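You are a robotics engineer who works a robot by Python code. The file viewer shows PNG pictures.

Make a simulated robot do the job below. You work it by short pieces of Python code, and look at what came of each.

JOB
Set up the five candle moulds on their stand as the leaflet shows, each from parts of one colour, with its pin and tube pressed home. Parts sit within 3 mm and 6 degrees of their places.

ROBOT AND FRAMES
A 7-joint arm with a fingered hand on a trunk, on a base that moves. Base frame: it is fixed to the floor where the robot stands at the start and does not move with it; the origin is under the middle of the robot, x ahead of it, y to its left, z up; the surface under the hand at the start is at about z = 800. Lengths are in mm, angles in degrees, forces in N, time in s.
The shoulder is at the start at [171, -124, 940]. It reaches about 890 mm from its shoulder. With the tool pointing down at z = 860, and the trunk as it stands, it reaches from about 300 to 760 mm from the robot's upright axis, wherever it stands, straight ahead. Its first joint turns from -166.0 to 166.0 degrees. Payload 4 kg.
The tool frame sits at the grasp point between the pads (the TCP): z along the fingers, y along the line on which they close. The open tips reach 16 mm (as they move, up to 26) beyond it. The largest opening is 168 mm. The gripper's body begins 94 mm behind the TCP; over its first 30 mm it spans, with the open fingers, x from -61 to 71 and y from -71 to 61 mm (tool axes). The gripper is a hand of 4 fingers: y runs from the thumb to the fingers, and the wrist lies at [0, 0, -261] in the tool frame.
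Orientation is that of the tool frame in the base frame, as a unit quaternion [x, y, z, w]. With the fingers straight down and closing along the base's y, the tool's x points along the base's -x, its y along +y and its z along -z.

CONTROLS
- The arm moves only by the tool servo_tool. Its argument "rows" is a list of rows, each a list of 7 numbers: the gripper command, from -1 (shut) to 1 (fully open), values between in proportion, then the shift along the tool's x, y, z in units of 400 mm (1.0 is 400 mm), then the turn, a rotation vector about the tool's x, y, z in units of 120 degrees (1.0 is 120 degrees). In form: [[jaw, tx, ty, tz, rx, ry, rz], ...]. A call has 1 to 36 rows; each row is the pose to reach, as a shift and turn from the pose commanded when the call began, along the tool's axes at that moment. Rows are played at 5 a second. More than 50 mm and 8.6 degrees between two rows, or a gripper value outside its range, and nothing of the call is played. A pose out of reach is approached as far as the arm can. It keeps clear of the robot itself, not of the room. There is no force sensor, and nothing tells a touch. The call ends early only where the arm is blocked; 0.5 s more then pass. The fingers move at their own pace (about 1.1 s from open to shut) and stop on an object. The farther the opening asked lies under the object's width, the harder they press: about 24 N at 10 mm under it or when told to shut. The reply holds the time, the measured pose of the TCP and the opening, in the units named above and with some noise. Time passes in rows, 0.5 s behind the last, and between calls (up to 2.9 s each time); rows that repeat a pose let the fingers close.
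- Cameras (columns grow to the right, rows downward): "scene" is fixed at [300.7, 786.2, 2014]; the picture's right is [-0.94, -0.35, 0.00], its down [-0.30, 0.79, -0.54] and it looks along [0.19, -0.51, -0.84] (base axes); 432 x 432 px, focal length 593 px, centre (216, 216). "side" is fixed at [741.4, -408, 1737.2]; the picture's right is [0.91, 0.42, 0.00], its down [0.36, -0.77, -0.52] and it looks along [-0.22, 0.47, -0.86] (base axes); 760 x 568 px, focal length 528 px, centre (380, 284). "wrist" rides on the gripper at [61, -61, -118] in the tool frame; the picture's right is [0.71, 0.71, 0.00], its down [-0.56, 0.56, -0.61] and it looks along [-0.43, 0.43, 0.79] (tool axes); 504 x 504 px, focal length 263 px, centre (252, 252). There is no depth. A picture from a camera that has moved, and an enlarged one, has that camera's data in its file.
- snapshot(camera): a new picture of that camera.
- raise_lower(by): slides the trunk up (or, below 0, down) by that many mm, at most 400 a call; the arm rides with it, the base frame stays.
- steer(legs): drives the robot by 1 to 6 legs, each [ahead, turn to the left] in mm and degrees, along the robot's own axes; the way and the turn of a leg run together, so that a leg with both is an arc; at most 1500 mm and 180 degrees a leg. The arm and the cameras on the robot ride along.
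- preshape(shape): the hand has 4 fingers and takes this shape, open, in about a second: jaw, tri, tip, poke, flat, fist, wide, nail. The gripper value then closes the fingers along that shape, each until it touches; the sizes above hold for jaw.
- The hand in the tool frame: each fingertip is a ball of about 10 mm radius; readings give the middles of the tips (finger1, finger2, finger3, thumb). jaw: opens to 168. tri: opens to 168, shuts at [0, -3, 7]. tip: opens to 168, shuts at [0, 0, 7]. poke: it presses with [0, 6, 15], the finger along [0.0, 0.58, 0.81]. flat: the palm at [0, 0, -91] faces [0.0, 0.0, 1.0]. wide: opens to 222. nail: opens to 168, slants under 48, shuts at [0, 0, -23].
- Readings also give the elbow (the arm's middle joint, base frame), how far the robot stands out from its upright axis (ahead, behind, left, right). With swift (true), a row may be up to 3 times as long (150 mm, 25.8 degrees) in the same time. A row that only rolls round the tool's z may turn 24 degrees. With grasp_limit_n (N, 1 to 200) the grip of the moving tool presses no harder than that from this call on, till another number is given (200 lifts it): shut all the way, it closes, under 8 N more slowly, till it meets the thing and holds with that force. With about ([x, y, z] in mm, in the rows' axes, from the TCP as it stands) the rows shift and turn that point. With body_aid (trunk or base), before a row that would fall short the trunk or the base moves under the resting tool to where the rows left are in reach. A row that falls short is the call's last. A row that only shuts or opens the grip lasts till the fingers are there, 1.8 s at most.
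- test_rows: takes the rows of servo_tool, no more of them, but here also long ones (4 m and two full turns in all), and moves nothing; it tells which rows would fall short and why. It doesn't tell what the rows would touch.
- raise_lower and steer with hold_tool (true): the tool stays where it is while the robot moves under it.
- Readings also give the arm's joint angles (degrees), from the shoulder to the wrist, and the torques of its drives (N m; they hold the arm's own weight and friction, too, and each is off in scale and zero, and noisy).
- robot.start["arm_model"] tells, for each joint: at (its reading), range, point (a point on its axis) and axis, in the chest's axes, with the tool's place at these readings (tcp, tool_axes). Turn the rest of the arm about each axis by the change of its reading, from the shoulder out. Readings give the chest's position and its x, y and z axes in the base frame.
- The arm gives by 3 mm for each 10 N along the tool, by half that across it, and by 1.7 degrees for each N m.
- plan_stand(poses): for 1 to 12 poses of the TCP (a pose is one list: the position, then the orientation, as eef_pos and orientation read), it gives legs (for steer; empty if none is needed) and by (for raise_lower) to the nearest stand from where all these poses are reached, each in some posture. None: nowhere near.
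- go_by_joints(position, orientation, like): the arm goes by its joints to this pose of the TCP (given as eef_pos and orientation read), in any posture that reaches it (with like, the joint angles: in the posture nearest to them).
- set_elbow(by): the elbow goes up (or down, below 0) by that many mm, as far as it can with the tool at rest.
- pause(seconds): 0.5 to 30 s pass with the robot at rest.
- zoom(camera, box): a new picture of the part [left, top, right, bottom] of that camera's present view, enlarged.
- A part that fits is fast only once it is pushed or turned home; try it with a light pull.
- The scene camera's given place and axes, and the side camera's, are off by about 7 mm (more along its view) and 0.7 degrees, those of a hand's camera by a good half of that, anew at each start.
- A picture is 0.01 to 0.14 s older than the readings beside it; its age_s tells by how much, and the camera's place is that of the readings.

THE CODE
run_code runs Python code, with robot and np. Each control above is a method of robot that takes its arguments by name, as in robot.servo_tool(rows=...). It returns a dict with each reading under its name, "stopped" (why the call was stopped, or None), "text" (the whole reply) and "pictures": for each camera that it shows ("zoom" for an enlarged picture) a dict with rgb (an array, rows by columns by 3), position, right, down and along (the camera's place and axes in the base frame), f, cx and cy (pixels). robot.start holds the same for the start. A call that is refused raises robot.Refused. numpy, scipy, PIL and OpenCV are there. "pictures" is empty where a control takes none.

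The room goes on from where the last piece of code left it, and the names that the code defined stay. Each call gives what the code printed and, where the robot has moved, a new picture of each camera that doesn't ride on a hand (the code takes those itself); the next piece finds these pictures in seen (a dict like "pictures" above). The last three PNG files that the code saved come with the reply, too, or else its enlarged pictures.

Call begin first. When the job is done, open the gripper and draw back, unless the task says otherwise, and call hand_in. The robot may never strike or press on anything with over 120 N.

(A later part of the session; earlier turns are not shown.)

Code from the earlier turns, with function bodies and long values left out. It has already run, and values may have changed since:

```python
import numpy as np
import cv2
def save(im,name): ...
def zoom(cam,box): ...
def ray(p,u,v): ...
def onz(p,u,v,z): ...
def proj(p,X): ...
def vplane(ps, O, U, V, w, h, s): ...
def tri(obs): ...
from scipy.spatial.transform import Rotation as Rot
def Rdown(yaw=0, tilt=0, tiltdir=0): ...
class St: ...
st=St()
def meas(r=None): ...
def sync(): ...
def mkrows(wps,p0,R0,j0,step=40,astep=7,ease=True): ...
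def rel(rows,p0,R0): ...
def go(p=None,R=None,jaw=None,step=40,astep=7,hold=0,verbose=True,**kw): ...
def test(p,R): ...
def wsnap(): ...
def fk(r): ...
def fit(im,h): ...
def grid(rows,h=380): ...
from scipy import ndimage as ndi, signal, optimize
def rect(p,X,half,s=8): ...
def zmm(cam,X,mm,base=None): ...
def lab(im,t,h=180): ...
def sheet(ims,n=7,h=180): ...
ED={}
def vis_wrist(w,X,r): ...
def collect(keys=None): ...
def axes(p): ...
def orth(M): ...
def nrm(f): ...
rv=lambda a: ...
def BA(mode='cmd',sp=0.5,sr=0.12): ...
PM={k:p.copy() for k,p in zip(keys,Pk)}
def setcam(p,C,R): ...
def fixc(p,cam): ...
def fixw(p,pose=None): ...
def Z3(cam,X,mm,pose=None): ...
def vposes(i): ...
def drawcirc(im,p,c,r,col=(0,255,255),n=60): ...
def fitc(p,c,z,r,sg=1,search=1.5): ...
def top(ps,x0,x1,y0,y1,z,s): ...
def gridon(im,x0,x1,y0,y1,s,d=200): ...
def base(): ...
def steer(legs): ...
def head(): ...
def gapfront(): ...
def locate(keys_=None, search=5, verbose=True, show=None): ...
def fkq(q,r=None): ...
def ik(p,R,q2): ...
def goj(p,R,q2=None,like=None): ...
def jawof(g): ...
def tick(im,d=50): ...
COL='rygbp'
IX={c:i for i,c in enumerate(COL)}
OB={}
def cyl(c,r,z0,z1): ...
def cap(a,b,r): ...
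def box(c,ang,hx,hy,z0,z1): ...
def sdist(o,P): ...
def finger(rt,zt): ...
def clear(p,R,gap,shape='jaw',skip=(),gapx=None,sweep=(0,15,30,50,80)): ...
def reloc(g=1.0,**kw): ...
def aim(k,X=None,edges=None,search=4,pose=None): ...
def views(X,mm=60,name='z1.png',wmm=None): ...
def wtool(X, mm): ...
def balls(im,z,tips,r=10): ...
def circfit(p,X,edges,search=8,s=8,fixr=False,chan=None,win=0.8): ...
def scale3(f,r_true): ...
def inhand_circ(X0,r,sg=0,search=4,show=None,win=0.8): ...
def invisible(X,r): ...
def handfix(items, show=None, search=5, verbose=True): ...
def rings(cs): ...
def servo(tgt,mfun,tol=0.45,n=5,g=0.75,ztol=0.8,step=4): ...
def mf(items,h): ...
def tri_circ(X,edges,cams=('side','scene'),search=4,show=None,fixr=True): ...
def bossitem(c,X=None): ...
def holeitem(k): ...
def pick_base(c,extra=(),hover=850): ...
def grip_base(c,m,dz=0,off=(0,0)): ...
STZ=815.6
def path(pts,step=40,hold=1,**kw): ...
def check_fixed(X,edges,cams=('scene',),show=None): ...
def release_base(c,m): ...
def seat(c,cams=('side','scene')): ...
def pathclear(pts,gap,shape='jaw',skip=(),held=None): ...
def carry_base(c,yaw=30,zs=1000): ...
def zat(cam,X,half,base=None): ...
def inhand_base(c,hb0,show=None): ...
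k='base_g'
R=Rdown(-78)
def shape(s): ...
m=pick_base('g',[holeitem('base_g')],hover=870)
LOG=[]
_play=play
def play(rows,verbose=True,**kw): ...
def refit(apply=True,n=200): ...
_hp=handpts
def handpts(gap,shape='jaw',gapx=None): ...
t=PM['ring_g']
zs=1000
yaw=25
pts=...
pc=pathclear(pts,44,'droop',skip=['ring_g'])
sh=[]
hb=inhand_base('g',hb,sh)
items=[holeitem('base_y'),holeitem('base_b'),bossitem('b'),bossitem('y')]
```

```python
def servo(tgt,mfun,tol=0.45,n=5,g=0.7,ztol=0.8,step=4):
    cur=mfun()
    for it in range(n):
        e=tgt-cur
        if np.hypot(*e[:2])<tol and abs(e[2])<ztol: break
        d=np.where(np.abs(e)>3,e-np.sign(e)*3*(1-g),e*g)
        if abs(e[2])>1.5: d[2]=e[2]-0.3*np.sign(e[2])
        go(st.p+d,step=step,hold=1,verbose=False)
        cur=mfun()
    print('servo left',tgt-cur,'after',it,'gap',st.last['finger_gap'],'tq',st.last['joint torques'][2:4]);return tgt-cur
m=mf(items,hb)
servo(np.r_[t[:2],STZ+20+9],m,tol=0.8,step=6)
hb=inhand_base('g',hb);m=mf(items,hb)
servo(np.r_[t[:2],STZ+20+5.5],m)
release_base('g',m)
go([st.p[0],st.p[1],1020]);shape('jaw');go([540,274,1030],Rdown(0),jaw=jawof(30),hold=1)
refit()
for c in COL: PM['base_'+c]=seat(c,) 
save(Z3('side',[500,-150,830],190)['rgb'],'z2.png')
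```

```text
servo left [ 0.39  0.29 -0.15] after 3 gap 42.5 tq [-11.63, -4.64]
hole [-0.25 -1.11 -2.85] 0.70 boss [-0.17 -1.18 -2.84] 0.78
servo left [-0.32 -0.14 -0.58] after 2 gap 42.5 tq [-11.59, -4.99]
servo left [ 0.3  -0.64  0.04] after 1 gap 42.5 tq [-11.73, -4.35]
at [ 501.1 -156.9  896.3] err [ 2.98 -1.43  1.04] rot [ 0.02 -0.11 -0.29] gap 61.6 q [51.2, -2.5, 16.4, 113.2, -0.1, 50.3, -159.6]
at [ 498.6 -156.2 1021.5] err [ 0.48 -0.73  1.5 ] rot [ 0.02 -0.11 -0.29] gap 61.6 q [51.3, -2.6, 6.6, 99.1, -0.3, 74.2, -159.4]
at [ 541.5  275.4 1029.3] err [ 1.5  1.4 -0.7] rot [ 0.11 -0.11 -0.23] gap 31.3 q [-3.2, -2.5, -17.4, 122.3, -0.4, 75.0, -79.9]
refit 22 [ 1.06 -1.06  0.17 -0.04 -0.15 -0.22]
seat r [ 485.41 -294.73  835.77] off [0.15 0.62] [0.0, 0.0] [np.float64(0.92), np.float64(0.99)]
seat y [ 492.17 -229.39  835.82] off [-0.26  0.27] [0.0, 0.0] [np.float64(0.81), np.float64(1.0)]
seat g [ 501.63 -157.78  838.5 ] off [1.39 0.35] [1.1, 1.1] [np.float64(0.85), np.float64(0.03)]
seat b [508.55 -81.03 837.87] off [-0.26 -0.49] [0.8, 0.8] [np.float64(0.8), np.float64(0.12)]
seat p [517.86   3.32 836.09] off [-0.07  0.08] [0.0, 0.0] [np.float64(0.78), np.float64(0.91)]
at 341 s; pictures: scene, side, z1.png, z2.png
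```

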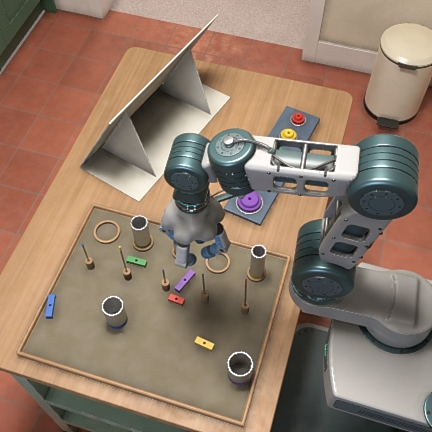

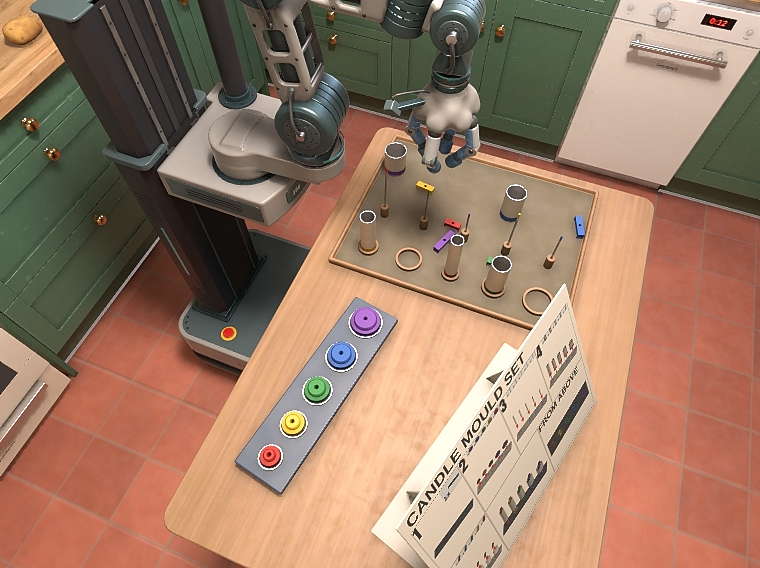

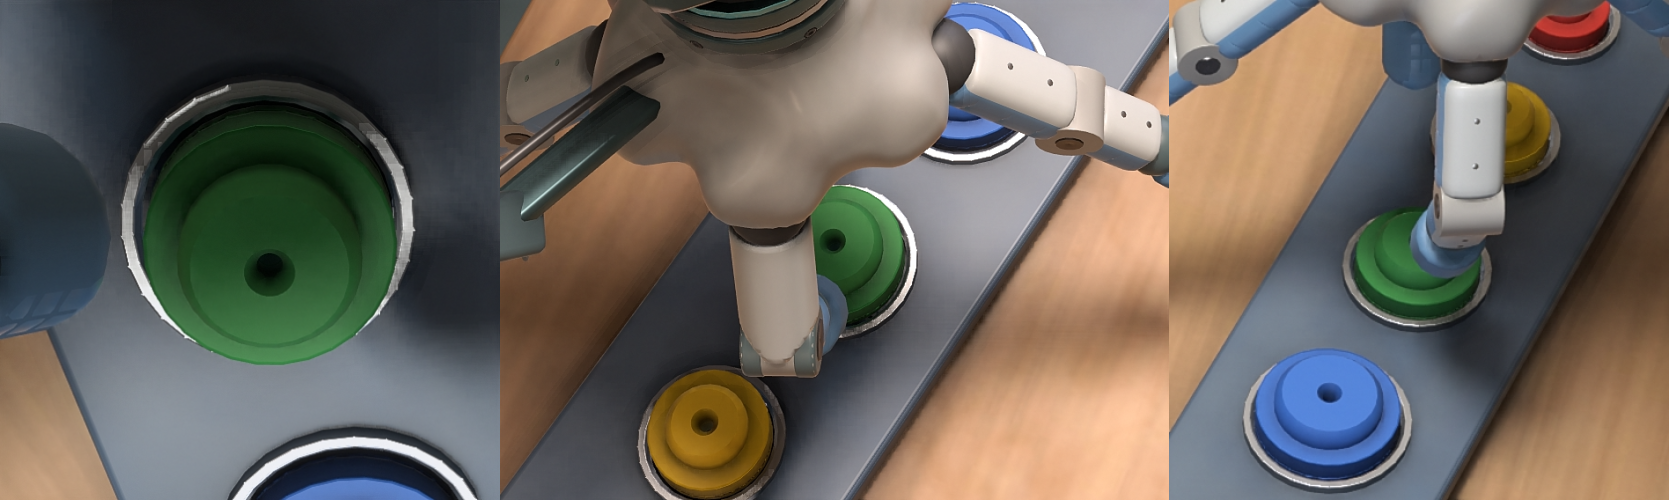

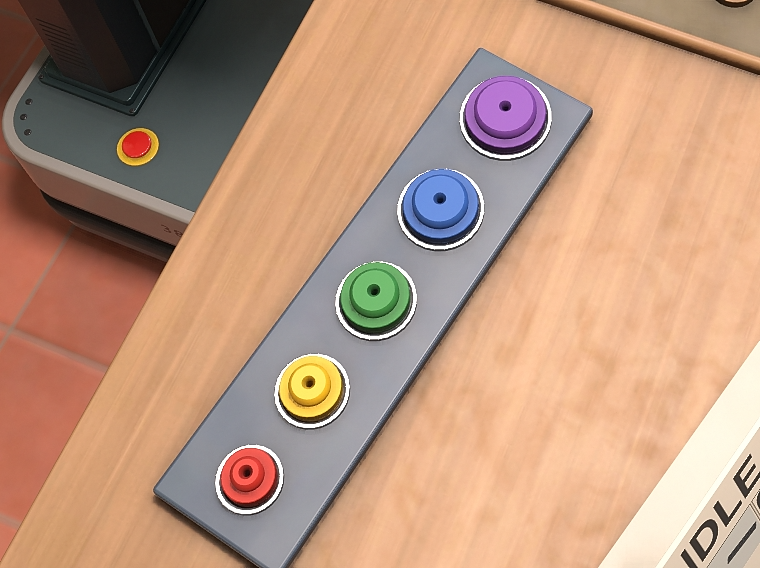

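```python
PM['base_b']=np.array([508.85,-80.06,835.97]);PM['base_g']=np.r_[PM['ring_g'][:2],835.9]
OB['sb_g']=[cyl(PM['base_g'],23.5,815,826),cyl(PM['base_g'],16,815,836)]
go([620,420,1040],Rdown(-45),hold=1)
PM['base_g']=seat('g');PM['base_b']=seat('b')
go([520,0,1040],Rdown(-45),hold=1)
sh=[]
for c in COL:
    X,e,cv=tri_circ(PM['hold_'+c],[(8.6,0)],show=sh,search=2,fixr=False);print(c,X,e,cv,circfit(Z3('side',X,20),X,[(8.6,0)],search=1)['r'])
save(sheet(sh,5,300),'z1.png')
for c in COL:
    k='pin_'+c
    print(c,[(y,)+clear(np.r_[PM['hold_'+c][:2],PM[k][2]-4],Rdown(y),22,skip=[k]) for y in (-55,-41,-25,0,25,49)])
```

```text
at [ 619.8  420.8 1038.8] err [-0.2  0.8 -1.2] rot [0.04 0.11 0.08] gap 29.5 q [-22.3, 4.4, 7.8, 94.1, -0.7, 78.2, -22.6]
seat g [ 499.88 -157.43  835.92] off [-0.36  0.69] [0.0, 0.0] [np.float64(0.85), np.float64(0.98)]
seat b [508.85 -80.06 835.98] off [0.05 0.48] [0.0, 0.0] [np.float64(0.8), np.float64(0.95)]
at [ 520.3    1.4 1041.9] err [0.3 1.4 1.9] rot [0.09 0.21 0.23] gap 29.5 q [24.1, 14.5, -9.8, 113.2, -0.4, 76.8, -79.5]
r [433.1  267.84 834.45] [0.9, 0.9] [np.float64(0.18), np.float64(0.89)] [8.42]
y [709.3  287.42 835.73] [0.0, 0.0] [np.float64(0.85), np.float64(0.91)] [8.79]
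g [525.66 275.   835.76] [0.0, 0.0] [np.float64(0.86), np.float64(0.91)] [8.85]
b [801.11 293.65 835.73] [0.0, 0.0] [np.float64(0.82), np.float64(0.92)] [8.82]
p [617.45 281.25 835.78] [0.0, 0.0] [np.float64(0.85), np.float64(0.88)] [8.88]
r [(-55, 60.6, 'tube_y', 'f3'), (-41, 64.0, 'tube_y', 'th'), (-25, 60.0, 'tube_y', 'th'), (0, 56.9, 'tube_y', 'th'), (25, 58.6, 'tube_y', 'th'), (49, 64.0, 'tube_y', 'f1')]
y [(-55, 58.0, 'tube_g', 'f3'), (-41, 61.4, 'tube_g', 'th'), (-25, 57.5, 'tube_g', 'th'), (0, 54.4, 'tube_g', 'th'), (25, 56.0, 'tube_g', 'th'), (49, 61.4, 'tube_g', 'f1')]
g [(-55, 36.7, 'pin_r', 'th'), (-41, 49.1, 'pin_r', 'f1'), (-25, 34.8, 'pin_r', 'f1'), (0, 20.8, 'pin_r', 'f1'), (25, 28.8, 'pin_r', 'f1'), (49, 49.1, 'pin_r', 'f2')]
b [(-55, 36.9, 'pin_y', 'th'), (-41, 49.3, 'pin_y', 'th'), (-25, 38.1, 'pin_y', 'f1'), (0, 23.3, 'pin_y', 'f1'), (25, 29.5, 'pin_y', 'f1'), (49, 49.3, 'pin_y', 'f1')]
p [(-55, 31.4, 'tube_r', 'f3'), (-41, 39.1, 'hold_p', 'f2'), (-25, 29.7, 'tube_r', 'th'), (0, 16.6, 'tube_r', 'th'), (25, 23.9, 'tube_r', 'th'), (49, 39.1, 'hold_p', 'f1')]
at 347 s; pictures: scene, side, z1.png
```

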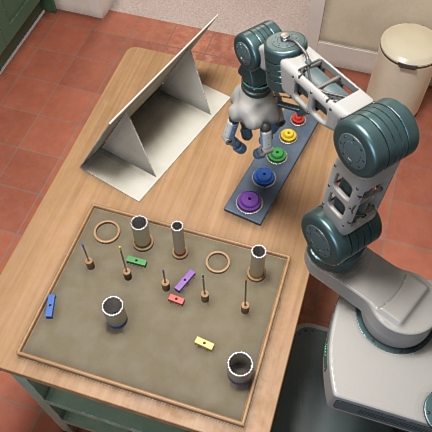

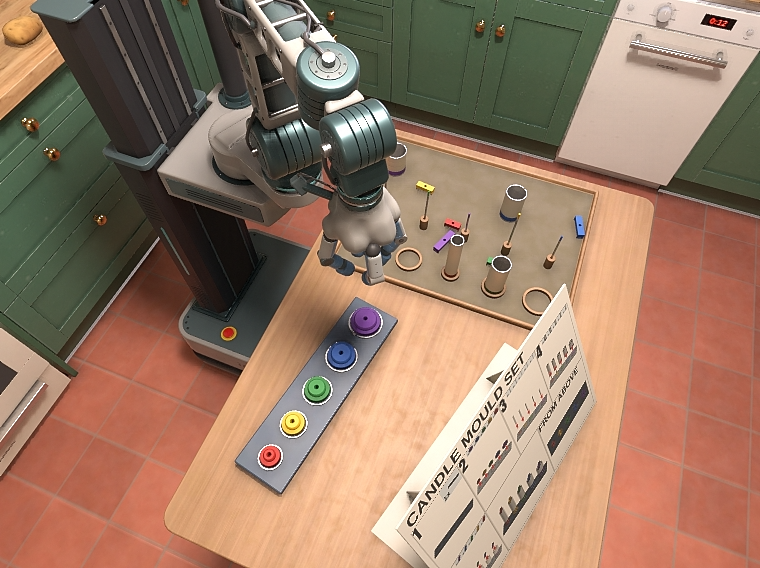

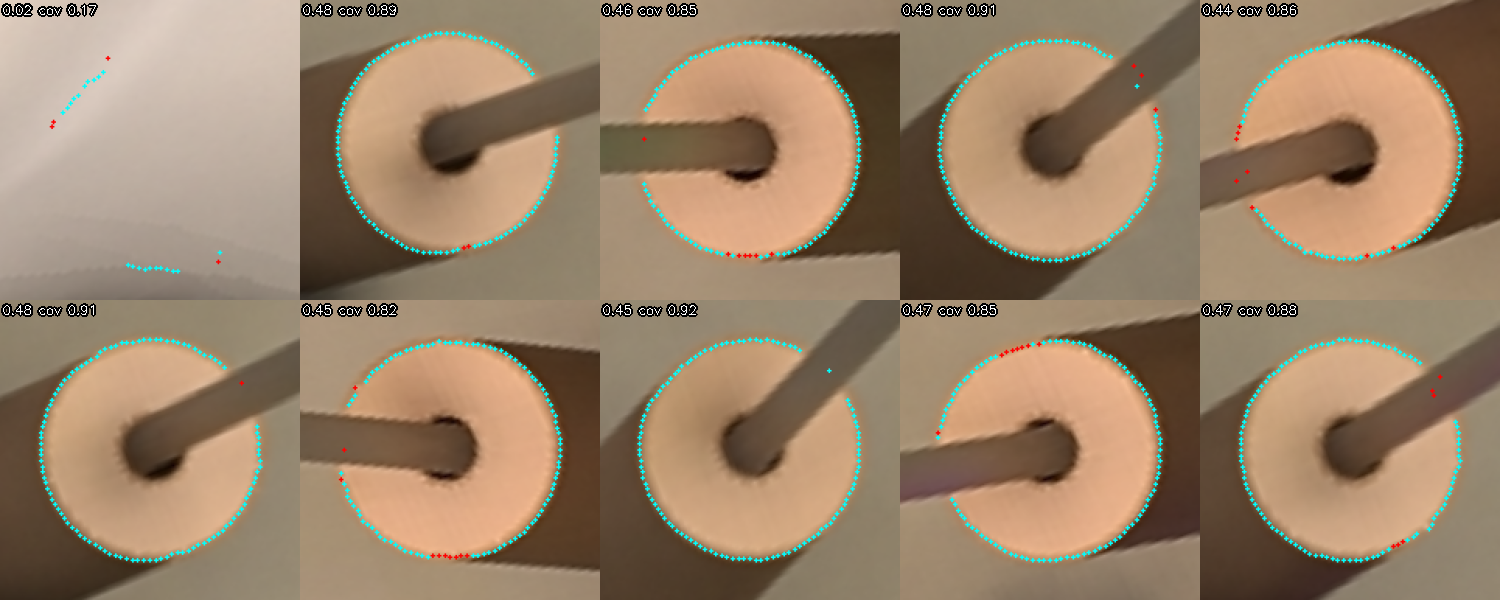

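```python
HOLD={'y':[709.3,287.42],'g':[525.66,275.0],'b':[801.11,293.65],'p':[617.45,281.25],'r':[433.85,268.8]}
for c in COL: PM['hold_'+c]=np.r_[HOLD[c],835.75];ED['hold_'+c]=[(8.85,0)]
PTOP={c:956.4-15*IX[c] for c in COL}
def over_pin(c,yaw=-41,extra=()):
    k='pin_'+c;xy=PM['hold_'+c][:2];R=Rdown(yaw)
    pts=[([st.p[0],st.p[1],max(st.p[2],1020)],st.R),([540,170,1020],Rdown(-10)),(np.r_[xy,1010],R),(np.r_[xy,PTOP[c]+25],R,20)]
    pc=pathclear(pts,24,skip=[k]);print(pc);assert pc[0]>6
    go(jaw=jawof(24),hold=1,verbose=False)
    assert path(pts)
    items=[holeitem('hold_'+c)]+[holeitem(e) for e in extra]
    sh=[];handfix(items,sh);save(sheet(sh,4,300),'z3.png')
    return mf(items,np.zeros(3))
c='p';m=over_pin('p',extra=['br_r','br_p'])
servo(np.r_[PM['hold_p'][:2],PTOP[c]-4],m,step=8,tol=0.5,n=4)
views(PM['pin_p']-[0,0,25],55,'z1.png')
```

```text
(51.1, 'tube_r', 'th', array([617., 281., 921.]))
at [617.  279.7 920.2] err [-0.45 -1.55 -1.2 ] rot [0.15 0.07 0.04] gap 23.8 q [-9.2, 7.9, 6.9, 119.9, -0.2, 53.2, -43.9]
handfix ['hold_p', 'br_r', 'br_p'] true-cmd [-1.56 -0.8  -0.99] true-meas [-1.11  0.75  0.21 -0.03  0.02  0.09] res [ 1.9 -0.1 -0.3 -0.1  0.   1.3 -1.   0.   1.4]
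servo left [-0.57  0.59 -0.58] after 3 gap 23.8 tq [-9.14, -5.23]
at 356 s; pictures: scene, side, z3.png, z1.png
```

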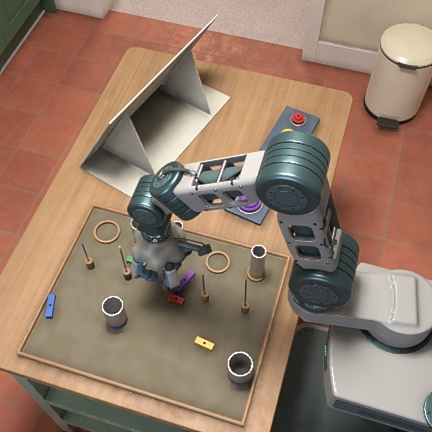

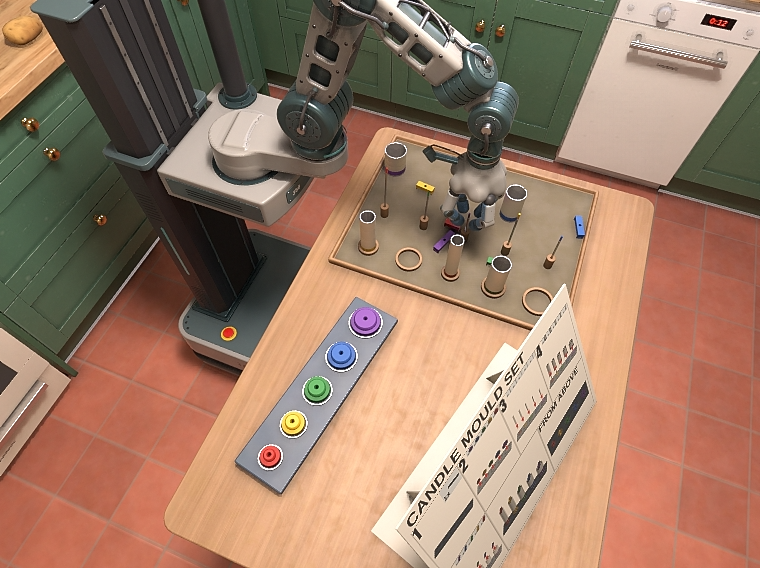

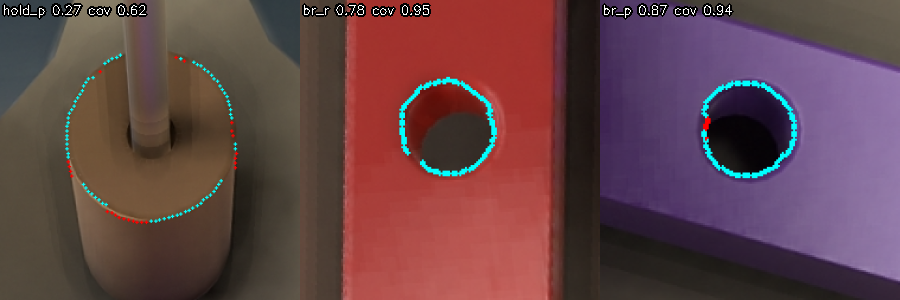

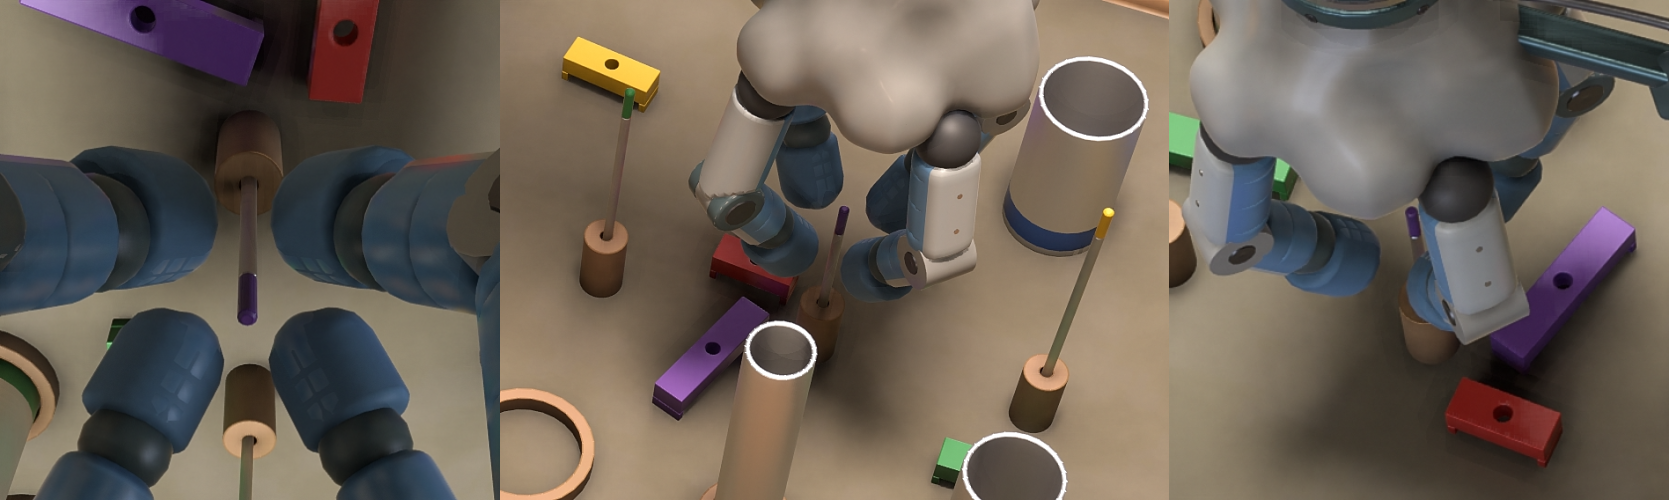

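```python
go(jaw=jawof(10),hold=2,grasp_limit_n=20,verbose=False)
go(jaw=-1,hold=5);print(st.last['fingertips'])
views(PM['pin_p']-[0,0,25],55,'z1.png')
go(st.p+[0,0,10],step=3,hold=1);print(st.last['fingertips'],st.last['joint torques'])
views(PM['pin_p']-[0,0,25],55,'z2.png')
```

```text
at [618.8 279.1 893.5] err [ 0.38 -1.53  0.64] rot [ 0.11 -0.04  0.04] gap 0.0 q [-9.1, 7.8, 10.6, 121.6, -0.2, 47.7, -43.9]
[[8.5, -0.3, 5.9], [-0.6, 8.4, 7.9], [-8.5, 0.6, 7.5], [-0.7, -7.2, 5.9]]
at [618.6 281.  903.6] err [0.18 0.37 0.74] rot [ 0.21 -0.08  0.04] gap 0.0 q [-9.1, 7.7, 9.5, 120.9, -0.2, 49.6, -43.8]
[[8.5, -0.3, 5.9], [-0.6, 8.4, 7.9], [-8.5, 0.6, 7.5], [0.0, -6.7, 6.6]] [0.53, 0.27, -9.07, -5.14, 0.01, -0.03, -0.02]
at 361 s; pictures: scene, side, z1.png, z2.png
```

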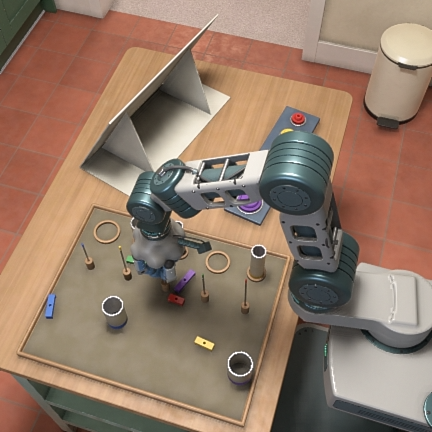

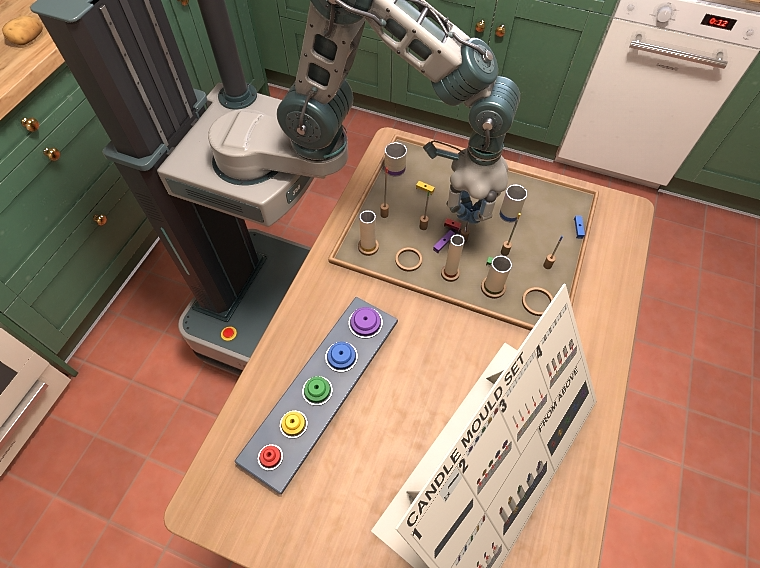

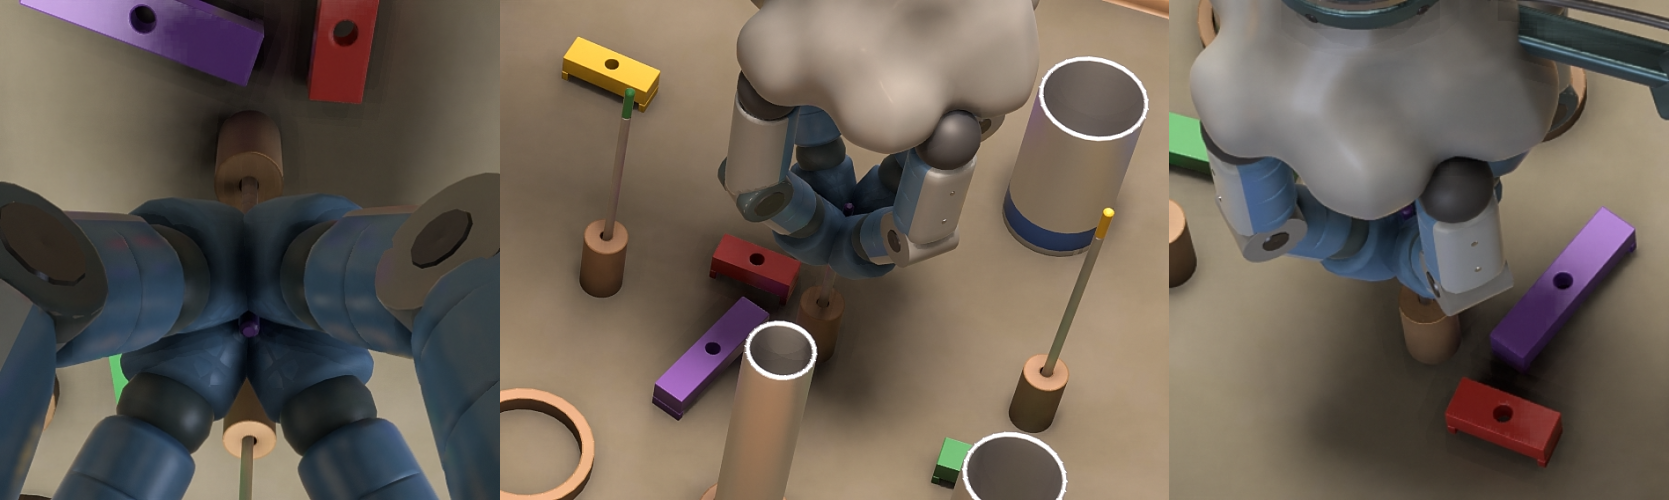

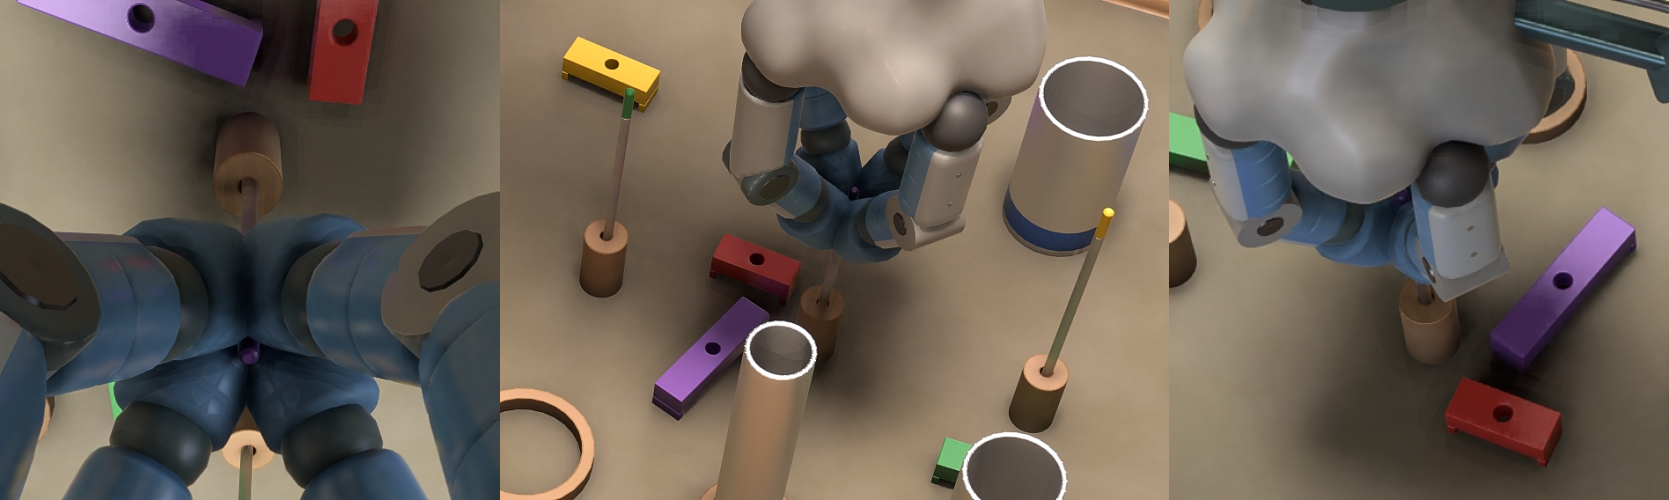

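```python
go(st.p+[0,0,28],step=5,verbose=False)
del OB['pin_p']
def carry_pin(c,yaw=30):
    Lp=146-15*IX[c];t=PM['base_'+c];zs=max(975+Lp,1060)
    pts=[([st.p[0],st.p[1],zs],st.R,25),([545,130,zs],Rdown(0),30),(np.r_[t[:2]+[15,0],zs-10],Rdown(yaw),30),(np.r_[t[:2],836+Lp+15],Rdown(yaw),20)]
    held=(np.stack([np.zeros(12),np.zeros(12),np.linspace(10,Lp,12)],1),2)
    pc=pathclear(pts,2,skip=['hold_'+c,'sb_'+c,'ring_'+c],held=held);print(pc);assert pc[0]>8
    assert path(pts)
    return Lp
Lp=carry_pin('p')
def pinviews(c,tipT,mm=14,name='z1.png',items=None):
    items=items or [holeitem('base_'+c),bossitem(c)]
    p,R=handfix(items);X=p+R@tipT;zs=[];ims=[]
    for cam in ['wrist','side','scene']:
        z=Z3(cam,X,mm,(p,R));u,v=proj(z,X);im=z['rgb'].copy()
        d=(X-z['position'])@z['along'];h=int(z['f']*mm/d)
        u0,v0=int(u)-h,int(v)-h;crop=cv2.resize(np.pad(im,((h,h),(h,h),(0,0)))[v0+h:v0+3*h,u0+h:u0+3*h],(560,560),interpolation=cv2.INTER_CUBIC)
        q=dict(z);s_=560/(2*h);q['f']=z['f']*s_;q['cx']=(z['cx']-u0)*s_;q['cy']=(z['cy']-v0)*s_;q['rgb']=crop;zs.append(q)
        im=tick(crop);u,v=proj(q,X);cv2.drawMarker(im,(int(u),int(v)),(0,255,0),0,10,1)
        ims.append(im)
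    save(np.hstack(ims),name);return zs,(p,R)
zs,pose=pinviews('p',np.array([0,0,Lp]))
views(PM['base_p']+[0,0,30],70,'z2.png')
```

```text
(37.6, 'br_p', 'held', array([618., 281., 940.]))
at [516.7   2.2 938.1] err [-1.16 -1.12  1.1 ] rot [-0.28  0.16  0.02] gap 0.0 q [34.2, -2.6, -4.9, 129.6, 0.6, 55.2, -148.4]
handfix ['base_p', 'boss_p'] true-cmd [ 0.87 -0.84  1.21] true-meas [ 2.02  0.28  0.11  0.01 -0.02 -0.  ] res [ 0.2 -1.9 -0.4 15.4]
at 370 s; pictures: scene, side, z1.png, z2.png
```

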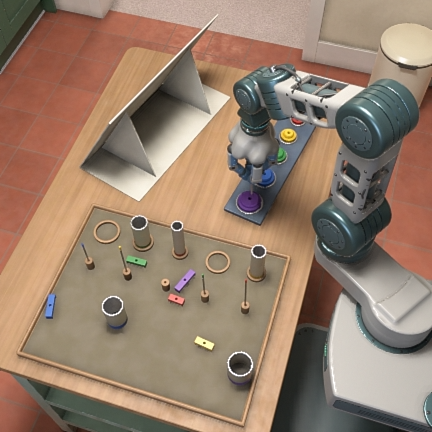

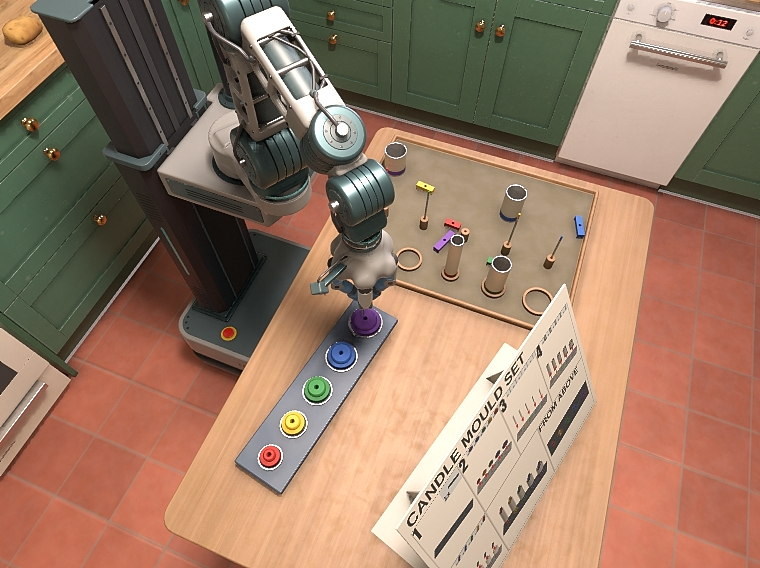

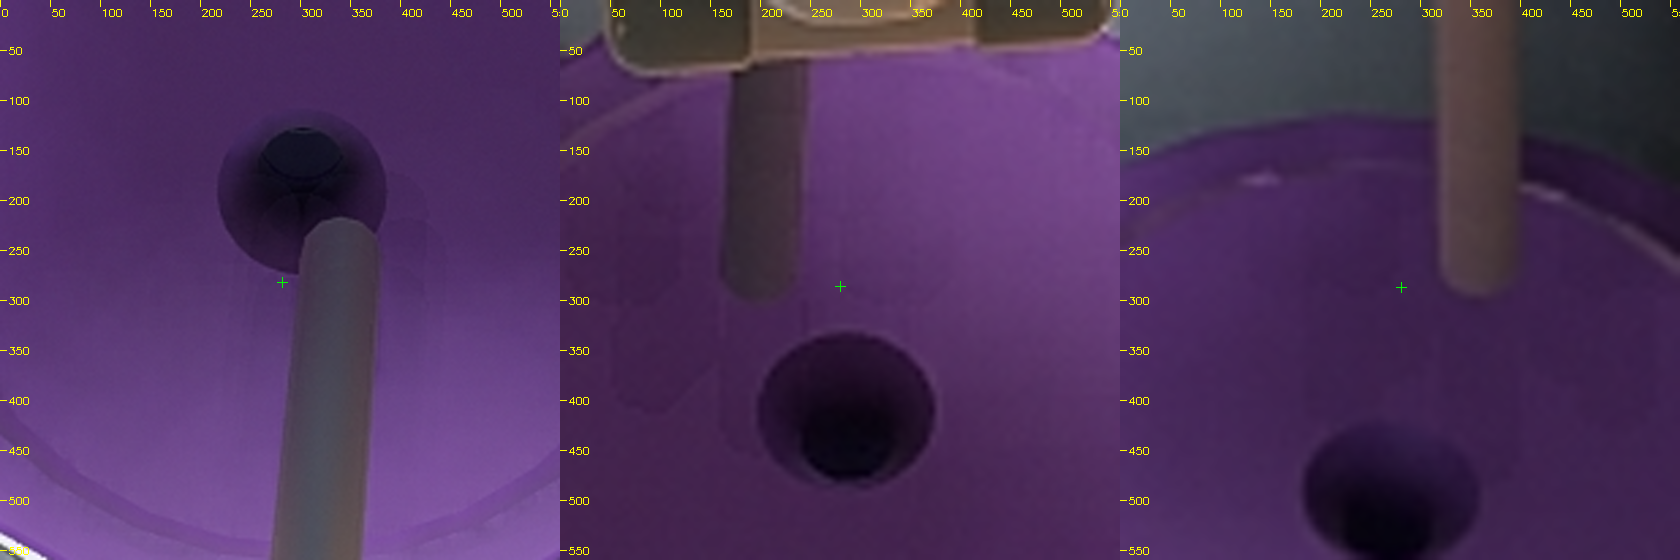

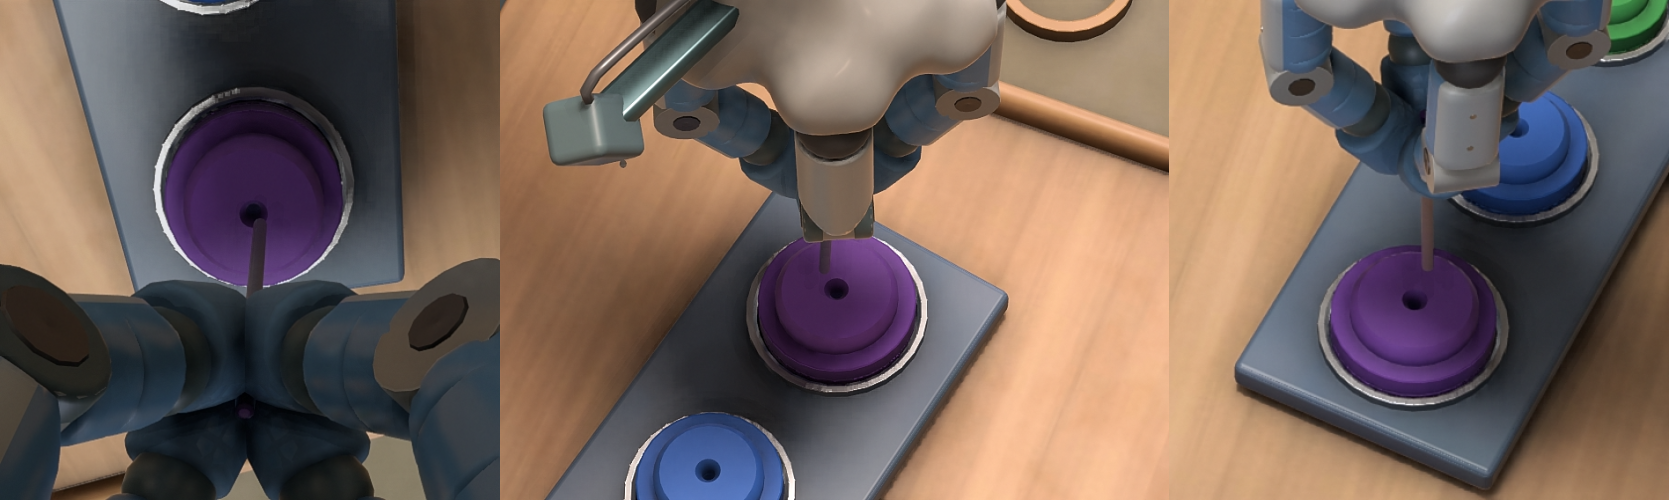

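```python
def crop_at(z,X,mm,N=420):
    u,v=proj(z,X);d=(X-z['position'])@z['along'];h=z['f']*mm/d;s_=N/(2*h)
    Mx=np.array([[s_,0,-(u-h)*s_+0.5*s_-0.5],[0,s_,-(v-h)*s_+0.5*s_-0.5]])
    q=dict(z);q['rgb']=cv2.warpAffine(z['rgb'],Mx,(N,N),flags=cv2.INTER_CUBIC,borderMode=cv2.BORDER_REPLICATE)
    q['f']=z['f']*s_;q['cx']=(z['cx']-(u-h))*s_;q['cy']=(z['cy']-(v-h))*s_;return q
def tipfind(q,X,Xup,search=5,r=2.0,length=6):
    d=(X-q['position'])@q['along'];s_=q['f']/d;rp=r*s_
    a=proj(q,X);t=proj(q,X+(Xup-X)/np.linalg.norm(Xup-X)*10)-a;t/=np.linalg.norm(t);nn=np.array([-t[1],t[0]])
    g=np.log(q['rgb'].astype(np.float32)+12)
    gx=ndi.gaussian_filter(g,(0.17*s_,0.17*s_,0),order=(0,1,0));gy=ndi.gaussian_filter(g,(0.17*s_,0.17*s_,0),order=(1,0,0))
    pts=[];nr=[]
    for l in np.linspace(0.3,length,14):
        for sg in (1,-1): pts.append(t*l*s_+sg*nn*rp);nr.append(sg*nn)
    for th in np.linspace(-1.3,1.3,22):
        n_=-t*np.cos(th)+nn*np.sin(th);pts.append(n_*rp);nr.append(n_)
    pts=np.array(pts);nr=np.array(nr)
    def score(C):
        P=C[:,None,:]+pts[None]-0.5;tot=0;al=0
        for ch in range(3):
            ax=ndi.map_coordinates(gx[...,ch],[P[...,1],P[...,0]],order=1);ay=ndi.map_coordinates(gy[...,ch],[P[...,1],P[...,0]],order=1)
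            tot=tot+(ax*nr[:,0]+ay*nr[:,1])**2;al=al+ax**2+ay**2
        m_=np.sqrt(tot);return (m_/(m_+0.25/s_)*(tot/(al+1e-12))**2).mean(1)
    gs=np.arange(-search,search+.01,0.2)*s_;C=np.stack(np.meshgrid(gs,gs),-1).reshape(-1,2)+a
    sc=score(C);b=C[sc.argmax()]
    gs=np.arange(-.25,.26,0.04)*s_;C=np.stack(np.meshgrid(gs,gs),-1).reshape(-1,2)+b
    sc=score(C);b=C[sc.argmax()]
    im=q['rgb'].copy()
    for p_ in b+pts: cv2.circle(im,(int(p_[0]),int(p_[1])),1,(0,255,0),-1)
    return b,sc.max(),im
def pin_measure(c,tipT,items,cams=('wrist','side','scene'),search=5,show=None,verbose=True):
    p,R=handfix(items,verbose=False);X=p+R@tipT;G=p+R@[0,0,7];ob=[];info=[]
    for cam in cams:
        q=crop_at(Z3(cam,X,14,(p,R)),X,14);b,sc,im=tipfind(q,X,G,search)
        if show is not None: show.append(lab(im,'%s %.2f'%(cam,sc),300))
        info.append(round(sc,2))
        if sc>0.33: ob.append((q,*b))
    if len(ob)>=2: Xn,e=tri(ob)
    elif len(ob)==1:
        o,d=ray(*ob[0]);Xn=onz(*ob[0],X[2]);e=None
    else: Xn,e=X,None
    st.true=(p,R);T=R.T@(Xn-p)
    ax=(G-Xn)/np.linalg.norm(G-Xn)
    if verbose: print('tip',Xn,'off',Xn-PM['base_'+c],'in tool',T,'scores',info,'res',e,'lean deg',np.degrees(ax[:2]))
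    return Xn,T,ax
items=[holeitem('base_p'),holeitem('base_b'),bossitem('b')]
sh=[];X,tipT,ax=pin_measure('p',np.array([0,0,Lp-2.]),items,show=sh);handfix(items,sh)
save(sheet(sh,3,300),'z1.png')
```

```text
tip [515.19   0.43 854.49] off [-2.67 -2.89 18.4 ] in tool [ 3.37  0.57 83.77] scores [np.float64(0.74), np.float64(0.59), np.float64(0.67)] res [0.1, 0.1, 0.1] lean deg [2.53 1.18]
handfix ['base_p', 'base_b', 'boss_b'] true-cmd [ 0.74 -1.28  1.24] true-meas [ 1.89 -0.15  0.14 -0.01 -0.02  0.03] res [ 0.2 -0.1 -0.   0.1  0.6 -0.2 -0.  -0.2]
at 370 s; pictures: z1.png
```

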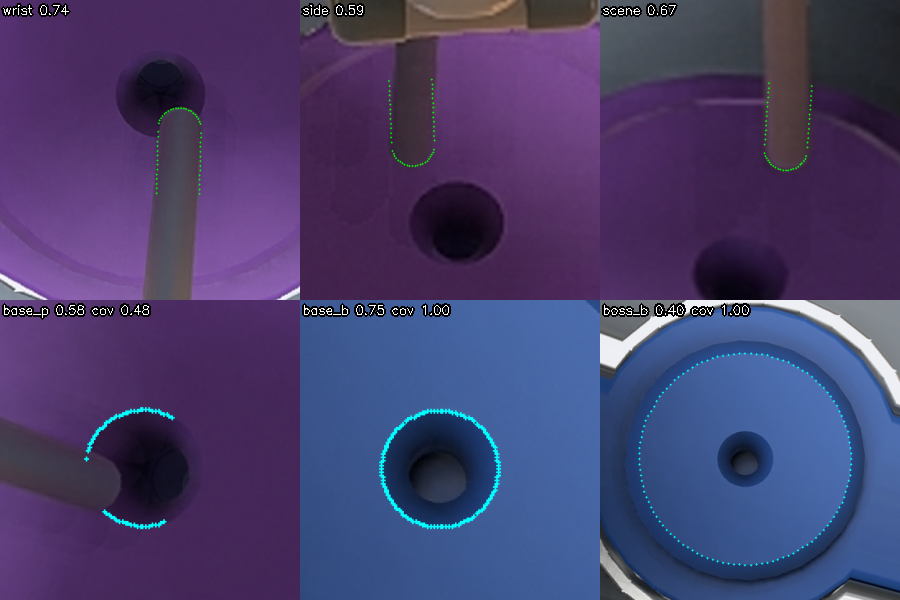

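```python
def upright(ax,about):
    w=np.cross(ax,[0,0,1.]);Q=Rot.from_rotvec(w/np.linalg.norm(w)*np.arcsin(np.linalg.norm(w))).as_matrix()
    P=st.p+st.R@about;Rn=Q@st.R
    go(P-Rn@about,Rn,hold=1,astep=1.5,verbose=False)
def pin_align(c,tipT,items,cams=('wrist','side','scene'),hs=(9,4)):
    t=PM['base_'+c]
    X,tipT,ax=pin_measure(c,tipT,items,cams)
    if np.degrees(np.hypot(*ax[:2]))>0.5: upright(ax,tipT)
    box_=[tipT]
    def mm_():
        X,T,ax=pin_measure(c,box_[0],items,cams,search=2.5,verbose=False);box_[0]=T;return X
    servo(t+[0,0,hs[0]],mm_,tol=0.8,step=5,n=3);servo(t+[0,0,hs[1]],mm_,tol=0.45,n=4)
    sh=[];X,tipT,ax=pin_measure(c,box_[0],items,cams,search=2.5,show=sh);save(sheet(sh,3,300),'z1.png')
    return X,tipT,ax
X,tipT,ax=pin_align('p',tipT,items)
```

```text
tip [515.06   0.41 854.59] off [-2.8  -2.92 18.5 ] in tool [ 3.49  0.62 83.68] scores [np.float64(0.76), np.float64(0.67), np.float64(0.7)] res [0.1, 0.1, 0.1] lean deg [2.63 1.19]
servo left [0.67 0.16 0.34] after 1 gap 0.0 tq [-6.41, -5.45]
servo left [ 1.42 -0.87  0.77] after 3 gap 0.0 tq [-6.34, -5.46]
tip [516.43   4.17 839.47] off [-1.43  0.84  3.38] in tool [ 3.67  0.68 83.51] scores [np.float64(0.7), np.float64(0.75), np.float64(0.59)] res [0.1, 0.1, 0.1] lean deg [-0.04 -0.14]
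at 377 s; pictures: scene, side, z1.png
```

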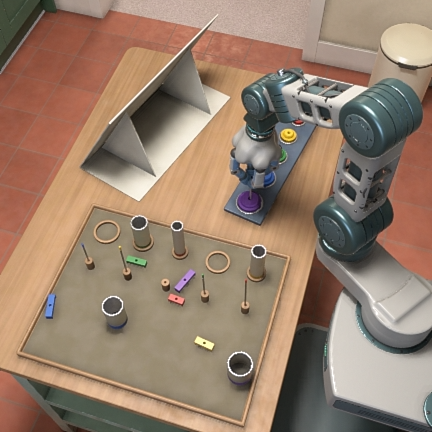

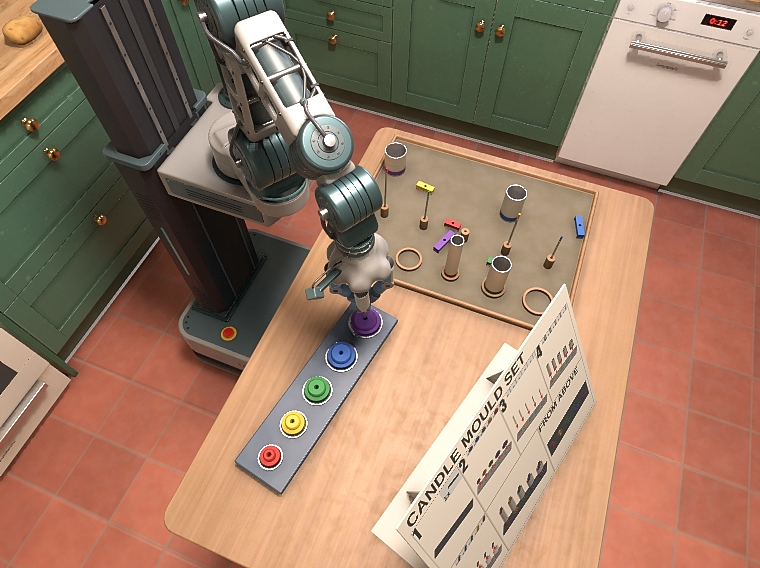

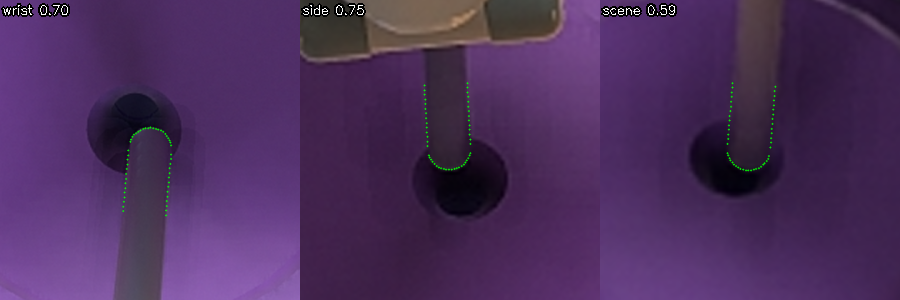

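```python
t=PM['base_p']
for it in range(6):
    e=t+[0,0,4]-X
    if np.hypot(*e[:2])<0.3: break
    go(st.p+0.3*e,hold=1,verbose=False)
    Xn,tipT,ax=pin_measure('p',tipT,items,search=2.5,verbose=False);print('cmd',0.3*e,'got',Xn-X,'left',t+[0,0,4]-Xn);X=Xn
```

```text
cmd [ 0.43 -0.25  0.19] got [ 0.7  -0.29 -0.03] left [ 0.72 -0.56  0.66]
cmd [ 0.22 -0.17  0.2 ] got [ 0.39 -1.15 -0.21] left [0.33 0.6  0.86]
cmd [0.1  0.18 0.26] got [ 0.    0.08 -0.1 ] left [0.33 0.52 0.96]
cmd [0.1  0.16 0.29] got [ 0.07 -0.02  1.01] left [ 0.26  0.54 -0.05]
cmd [ 0.08  0.16 -0.01] got [-0.02 -0.01 -0.01] left [ 0.28  0.55 -0.04]
cmd [ 0.08  0.16 -0.01] got [ 0.95  0.34 -0.  ] left [-0.67  0.21 -0.04]
at 383 s; pictures: scene, side, 1116_zoom.png, 1117_zoom.png, 1118_zoom.png
```

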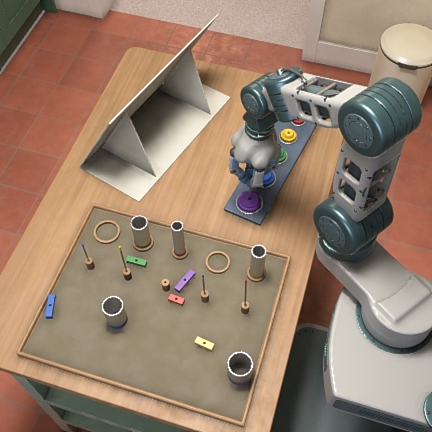

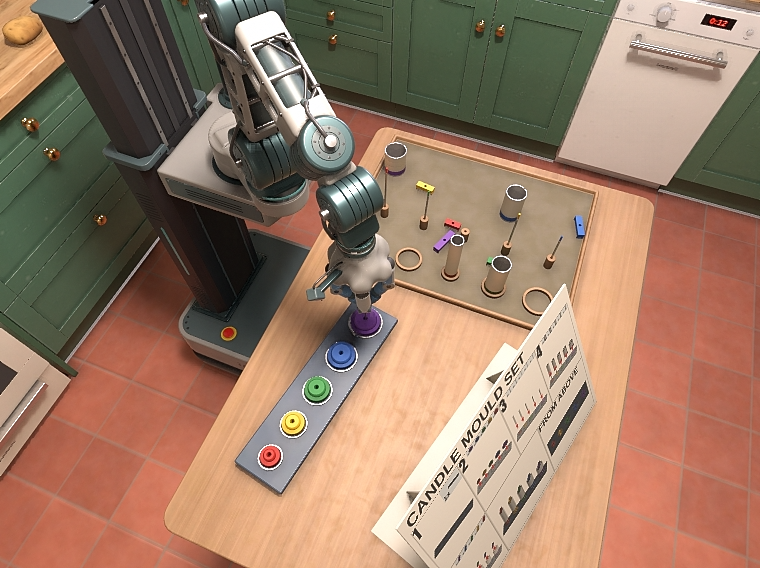

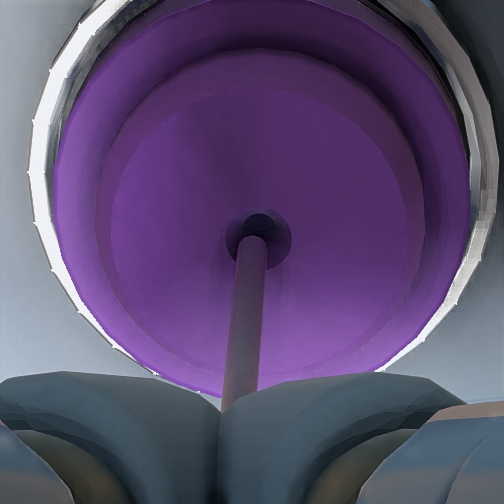

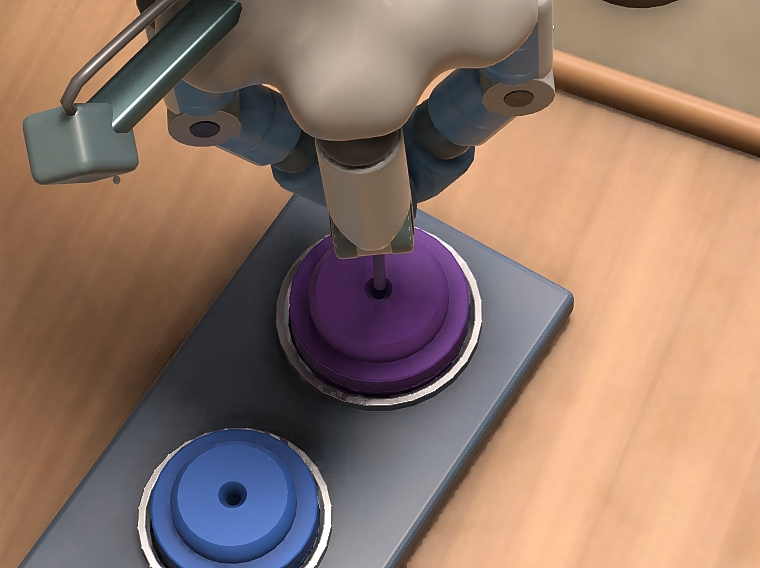

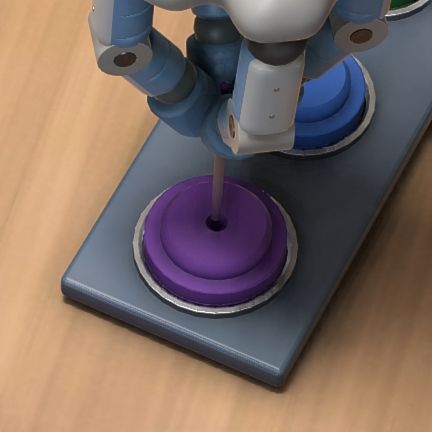

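```python
def jacz():
    # joint torques caused by 1 N upward at the TCP (joints 3,4)
    q=np.array(st.last['joint angles']);o=[]
    for j in (2,3):
        dq=q.copy();dq[j]+=0.5;o.append((fkq(dq)[0]-fkq(q)[0])[2]/np.radians(0.5)/1000)
    return np.array(o)
def push(items,tipT,t,steps,thumbs=None,fmax=25,keep=True,G=np.array([0,0,7.])):
    p,R=handfix(items,verbose=False);tq0=np.array(st.last['joint torques'][2:4]);e0=p[2]-st.p[2];z0=(p+R@tipT)[2];jz=jacz()
    for dz in steps:
        e=(t-(p+R@G))[:2] if keep else np.zeros(2)
        e=np.where(np.abs(e)>0.7,0.4*e,0)
        ok=go(st.p+np.r_[e,-dz],step=1.5,hold=1,verbose=False)
        p,R=handfix(items,verbose=False);tq=np.array(st.last['joint torques'][2:4]);F=-(tq-tq0)/jz
        print('tip depth %.1f'%((p+R@tipT)[2]-t[2]),'grip off',(p+R@G-t)[:2],'lag %.1f'%(p[2]-st.p[2]-e0),'F',F.round(1),'tips z',[a[2] for a in st.last['fingertips']])
        if thumbs is not None: thumbs.append(lab(wtool([0,0,-4],14)['rgb'],'%.1f'%((p+R@tipT)[2]-t[2]),200))
        if not ok or F[0]>fmax: break
    return p,R
th=[lab(wtool([0,0,-4],14)['rgb'],'start',200)]
items=[holeitem('base_b'),bossitem('b')]
print(jacz())
p,R=push(items,tipT,t,[3,3,3,3,2,2,2],th,fmax=8)
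save(sheet(th,8,200),'z1.png');views(t+[0,0,30],60,'z2.png')
```

```text
[-0.27 -0.25]
tip depth -0.3 grip off [-0.78 -0.82] lag -1.4 F [0.3 0.6] tips z [5.9, 5.4, 7.5, 6.8]
tip depth -2.9 grip off [-0.48 -0.03] lag -1.1 F [0.6 0.3] tips z [5.9, 5.4, 7.5, 6.8]
tip depth -4.7 grip off [-0.59 -0.41] lag 0.1 F [2.3 1.9] tips z [5.9, 5.4, 7.5, 6.8]
tip depth -7.4 grip off [-0.46  1.22] lag 0.5 F [1.6 1.9] tips z [5.9, 5.4, 7.5, 6.8]
tip depth -9.3 grip off [0.1  0.04] lag 0.6 F [2.4 3.3] tips z [5.9, 5.6, 7.5, 6.8]
tip depth -9.7 grip off [ 0.24 -0.16] lag 2.2 F [2.3 4.4] tips z [5.9, 5.6, 7.5, 6.8]
tip depth -11.2 grip off [ 0.26 -0.27] lag 2.7 F [5.3 6.1] tips z [5.9, 5.6, 7.5, 6.8]
at 393 s; pictures: scene, side, z1.png, z2.png
```

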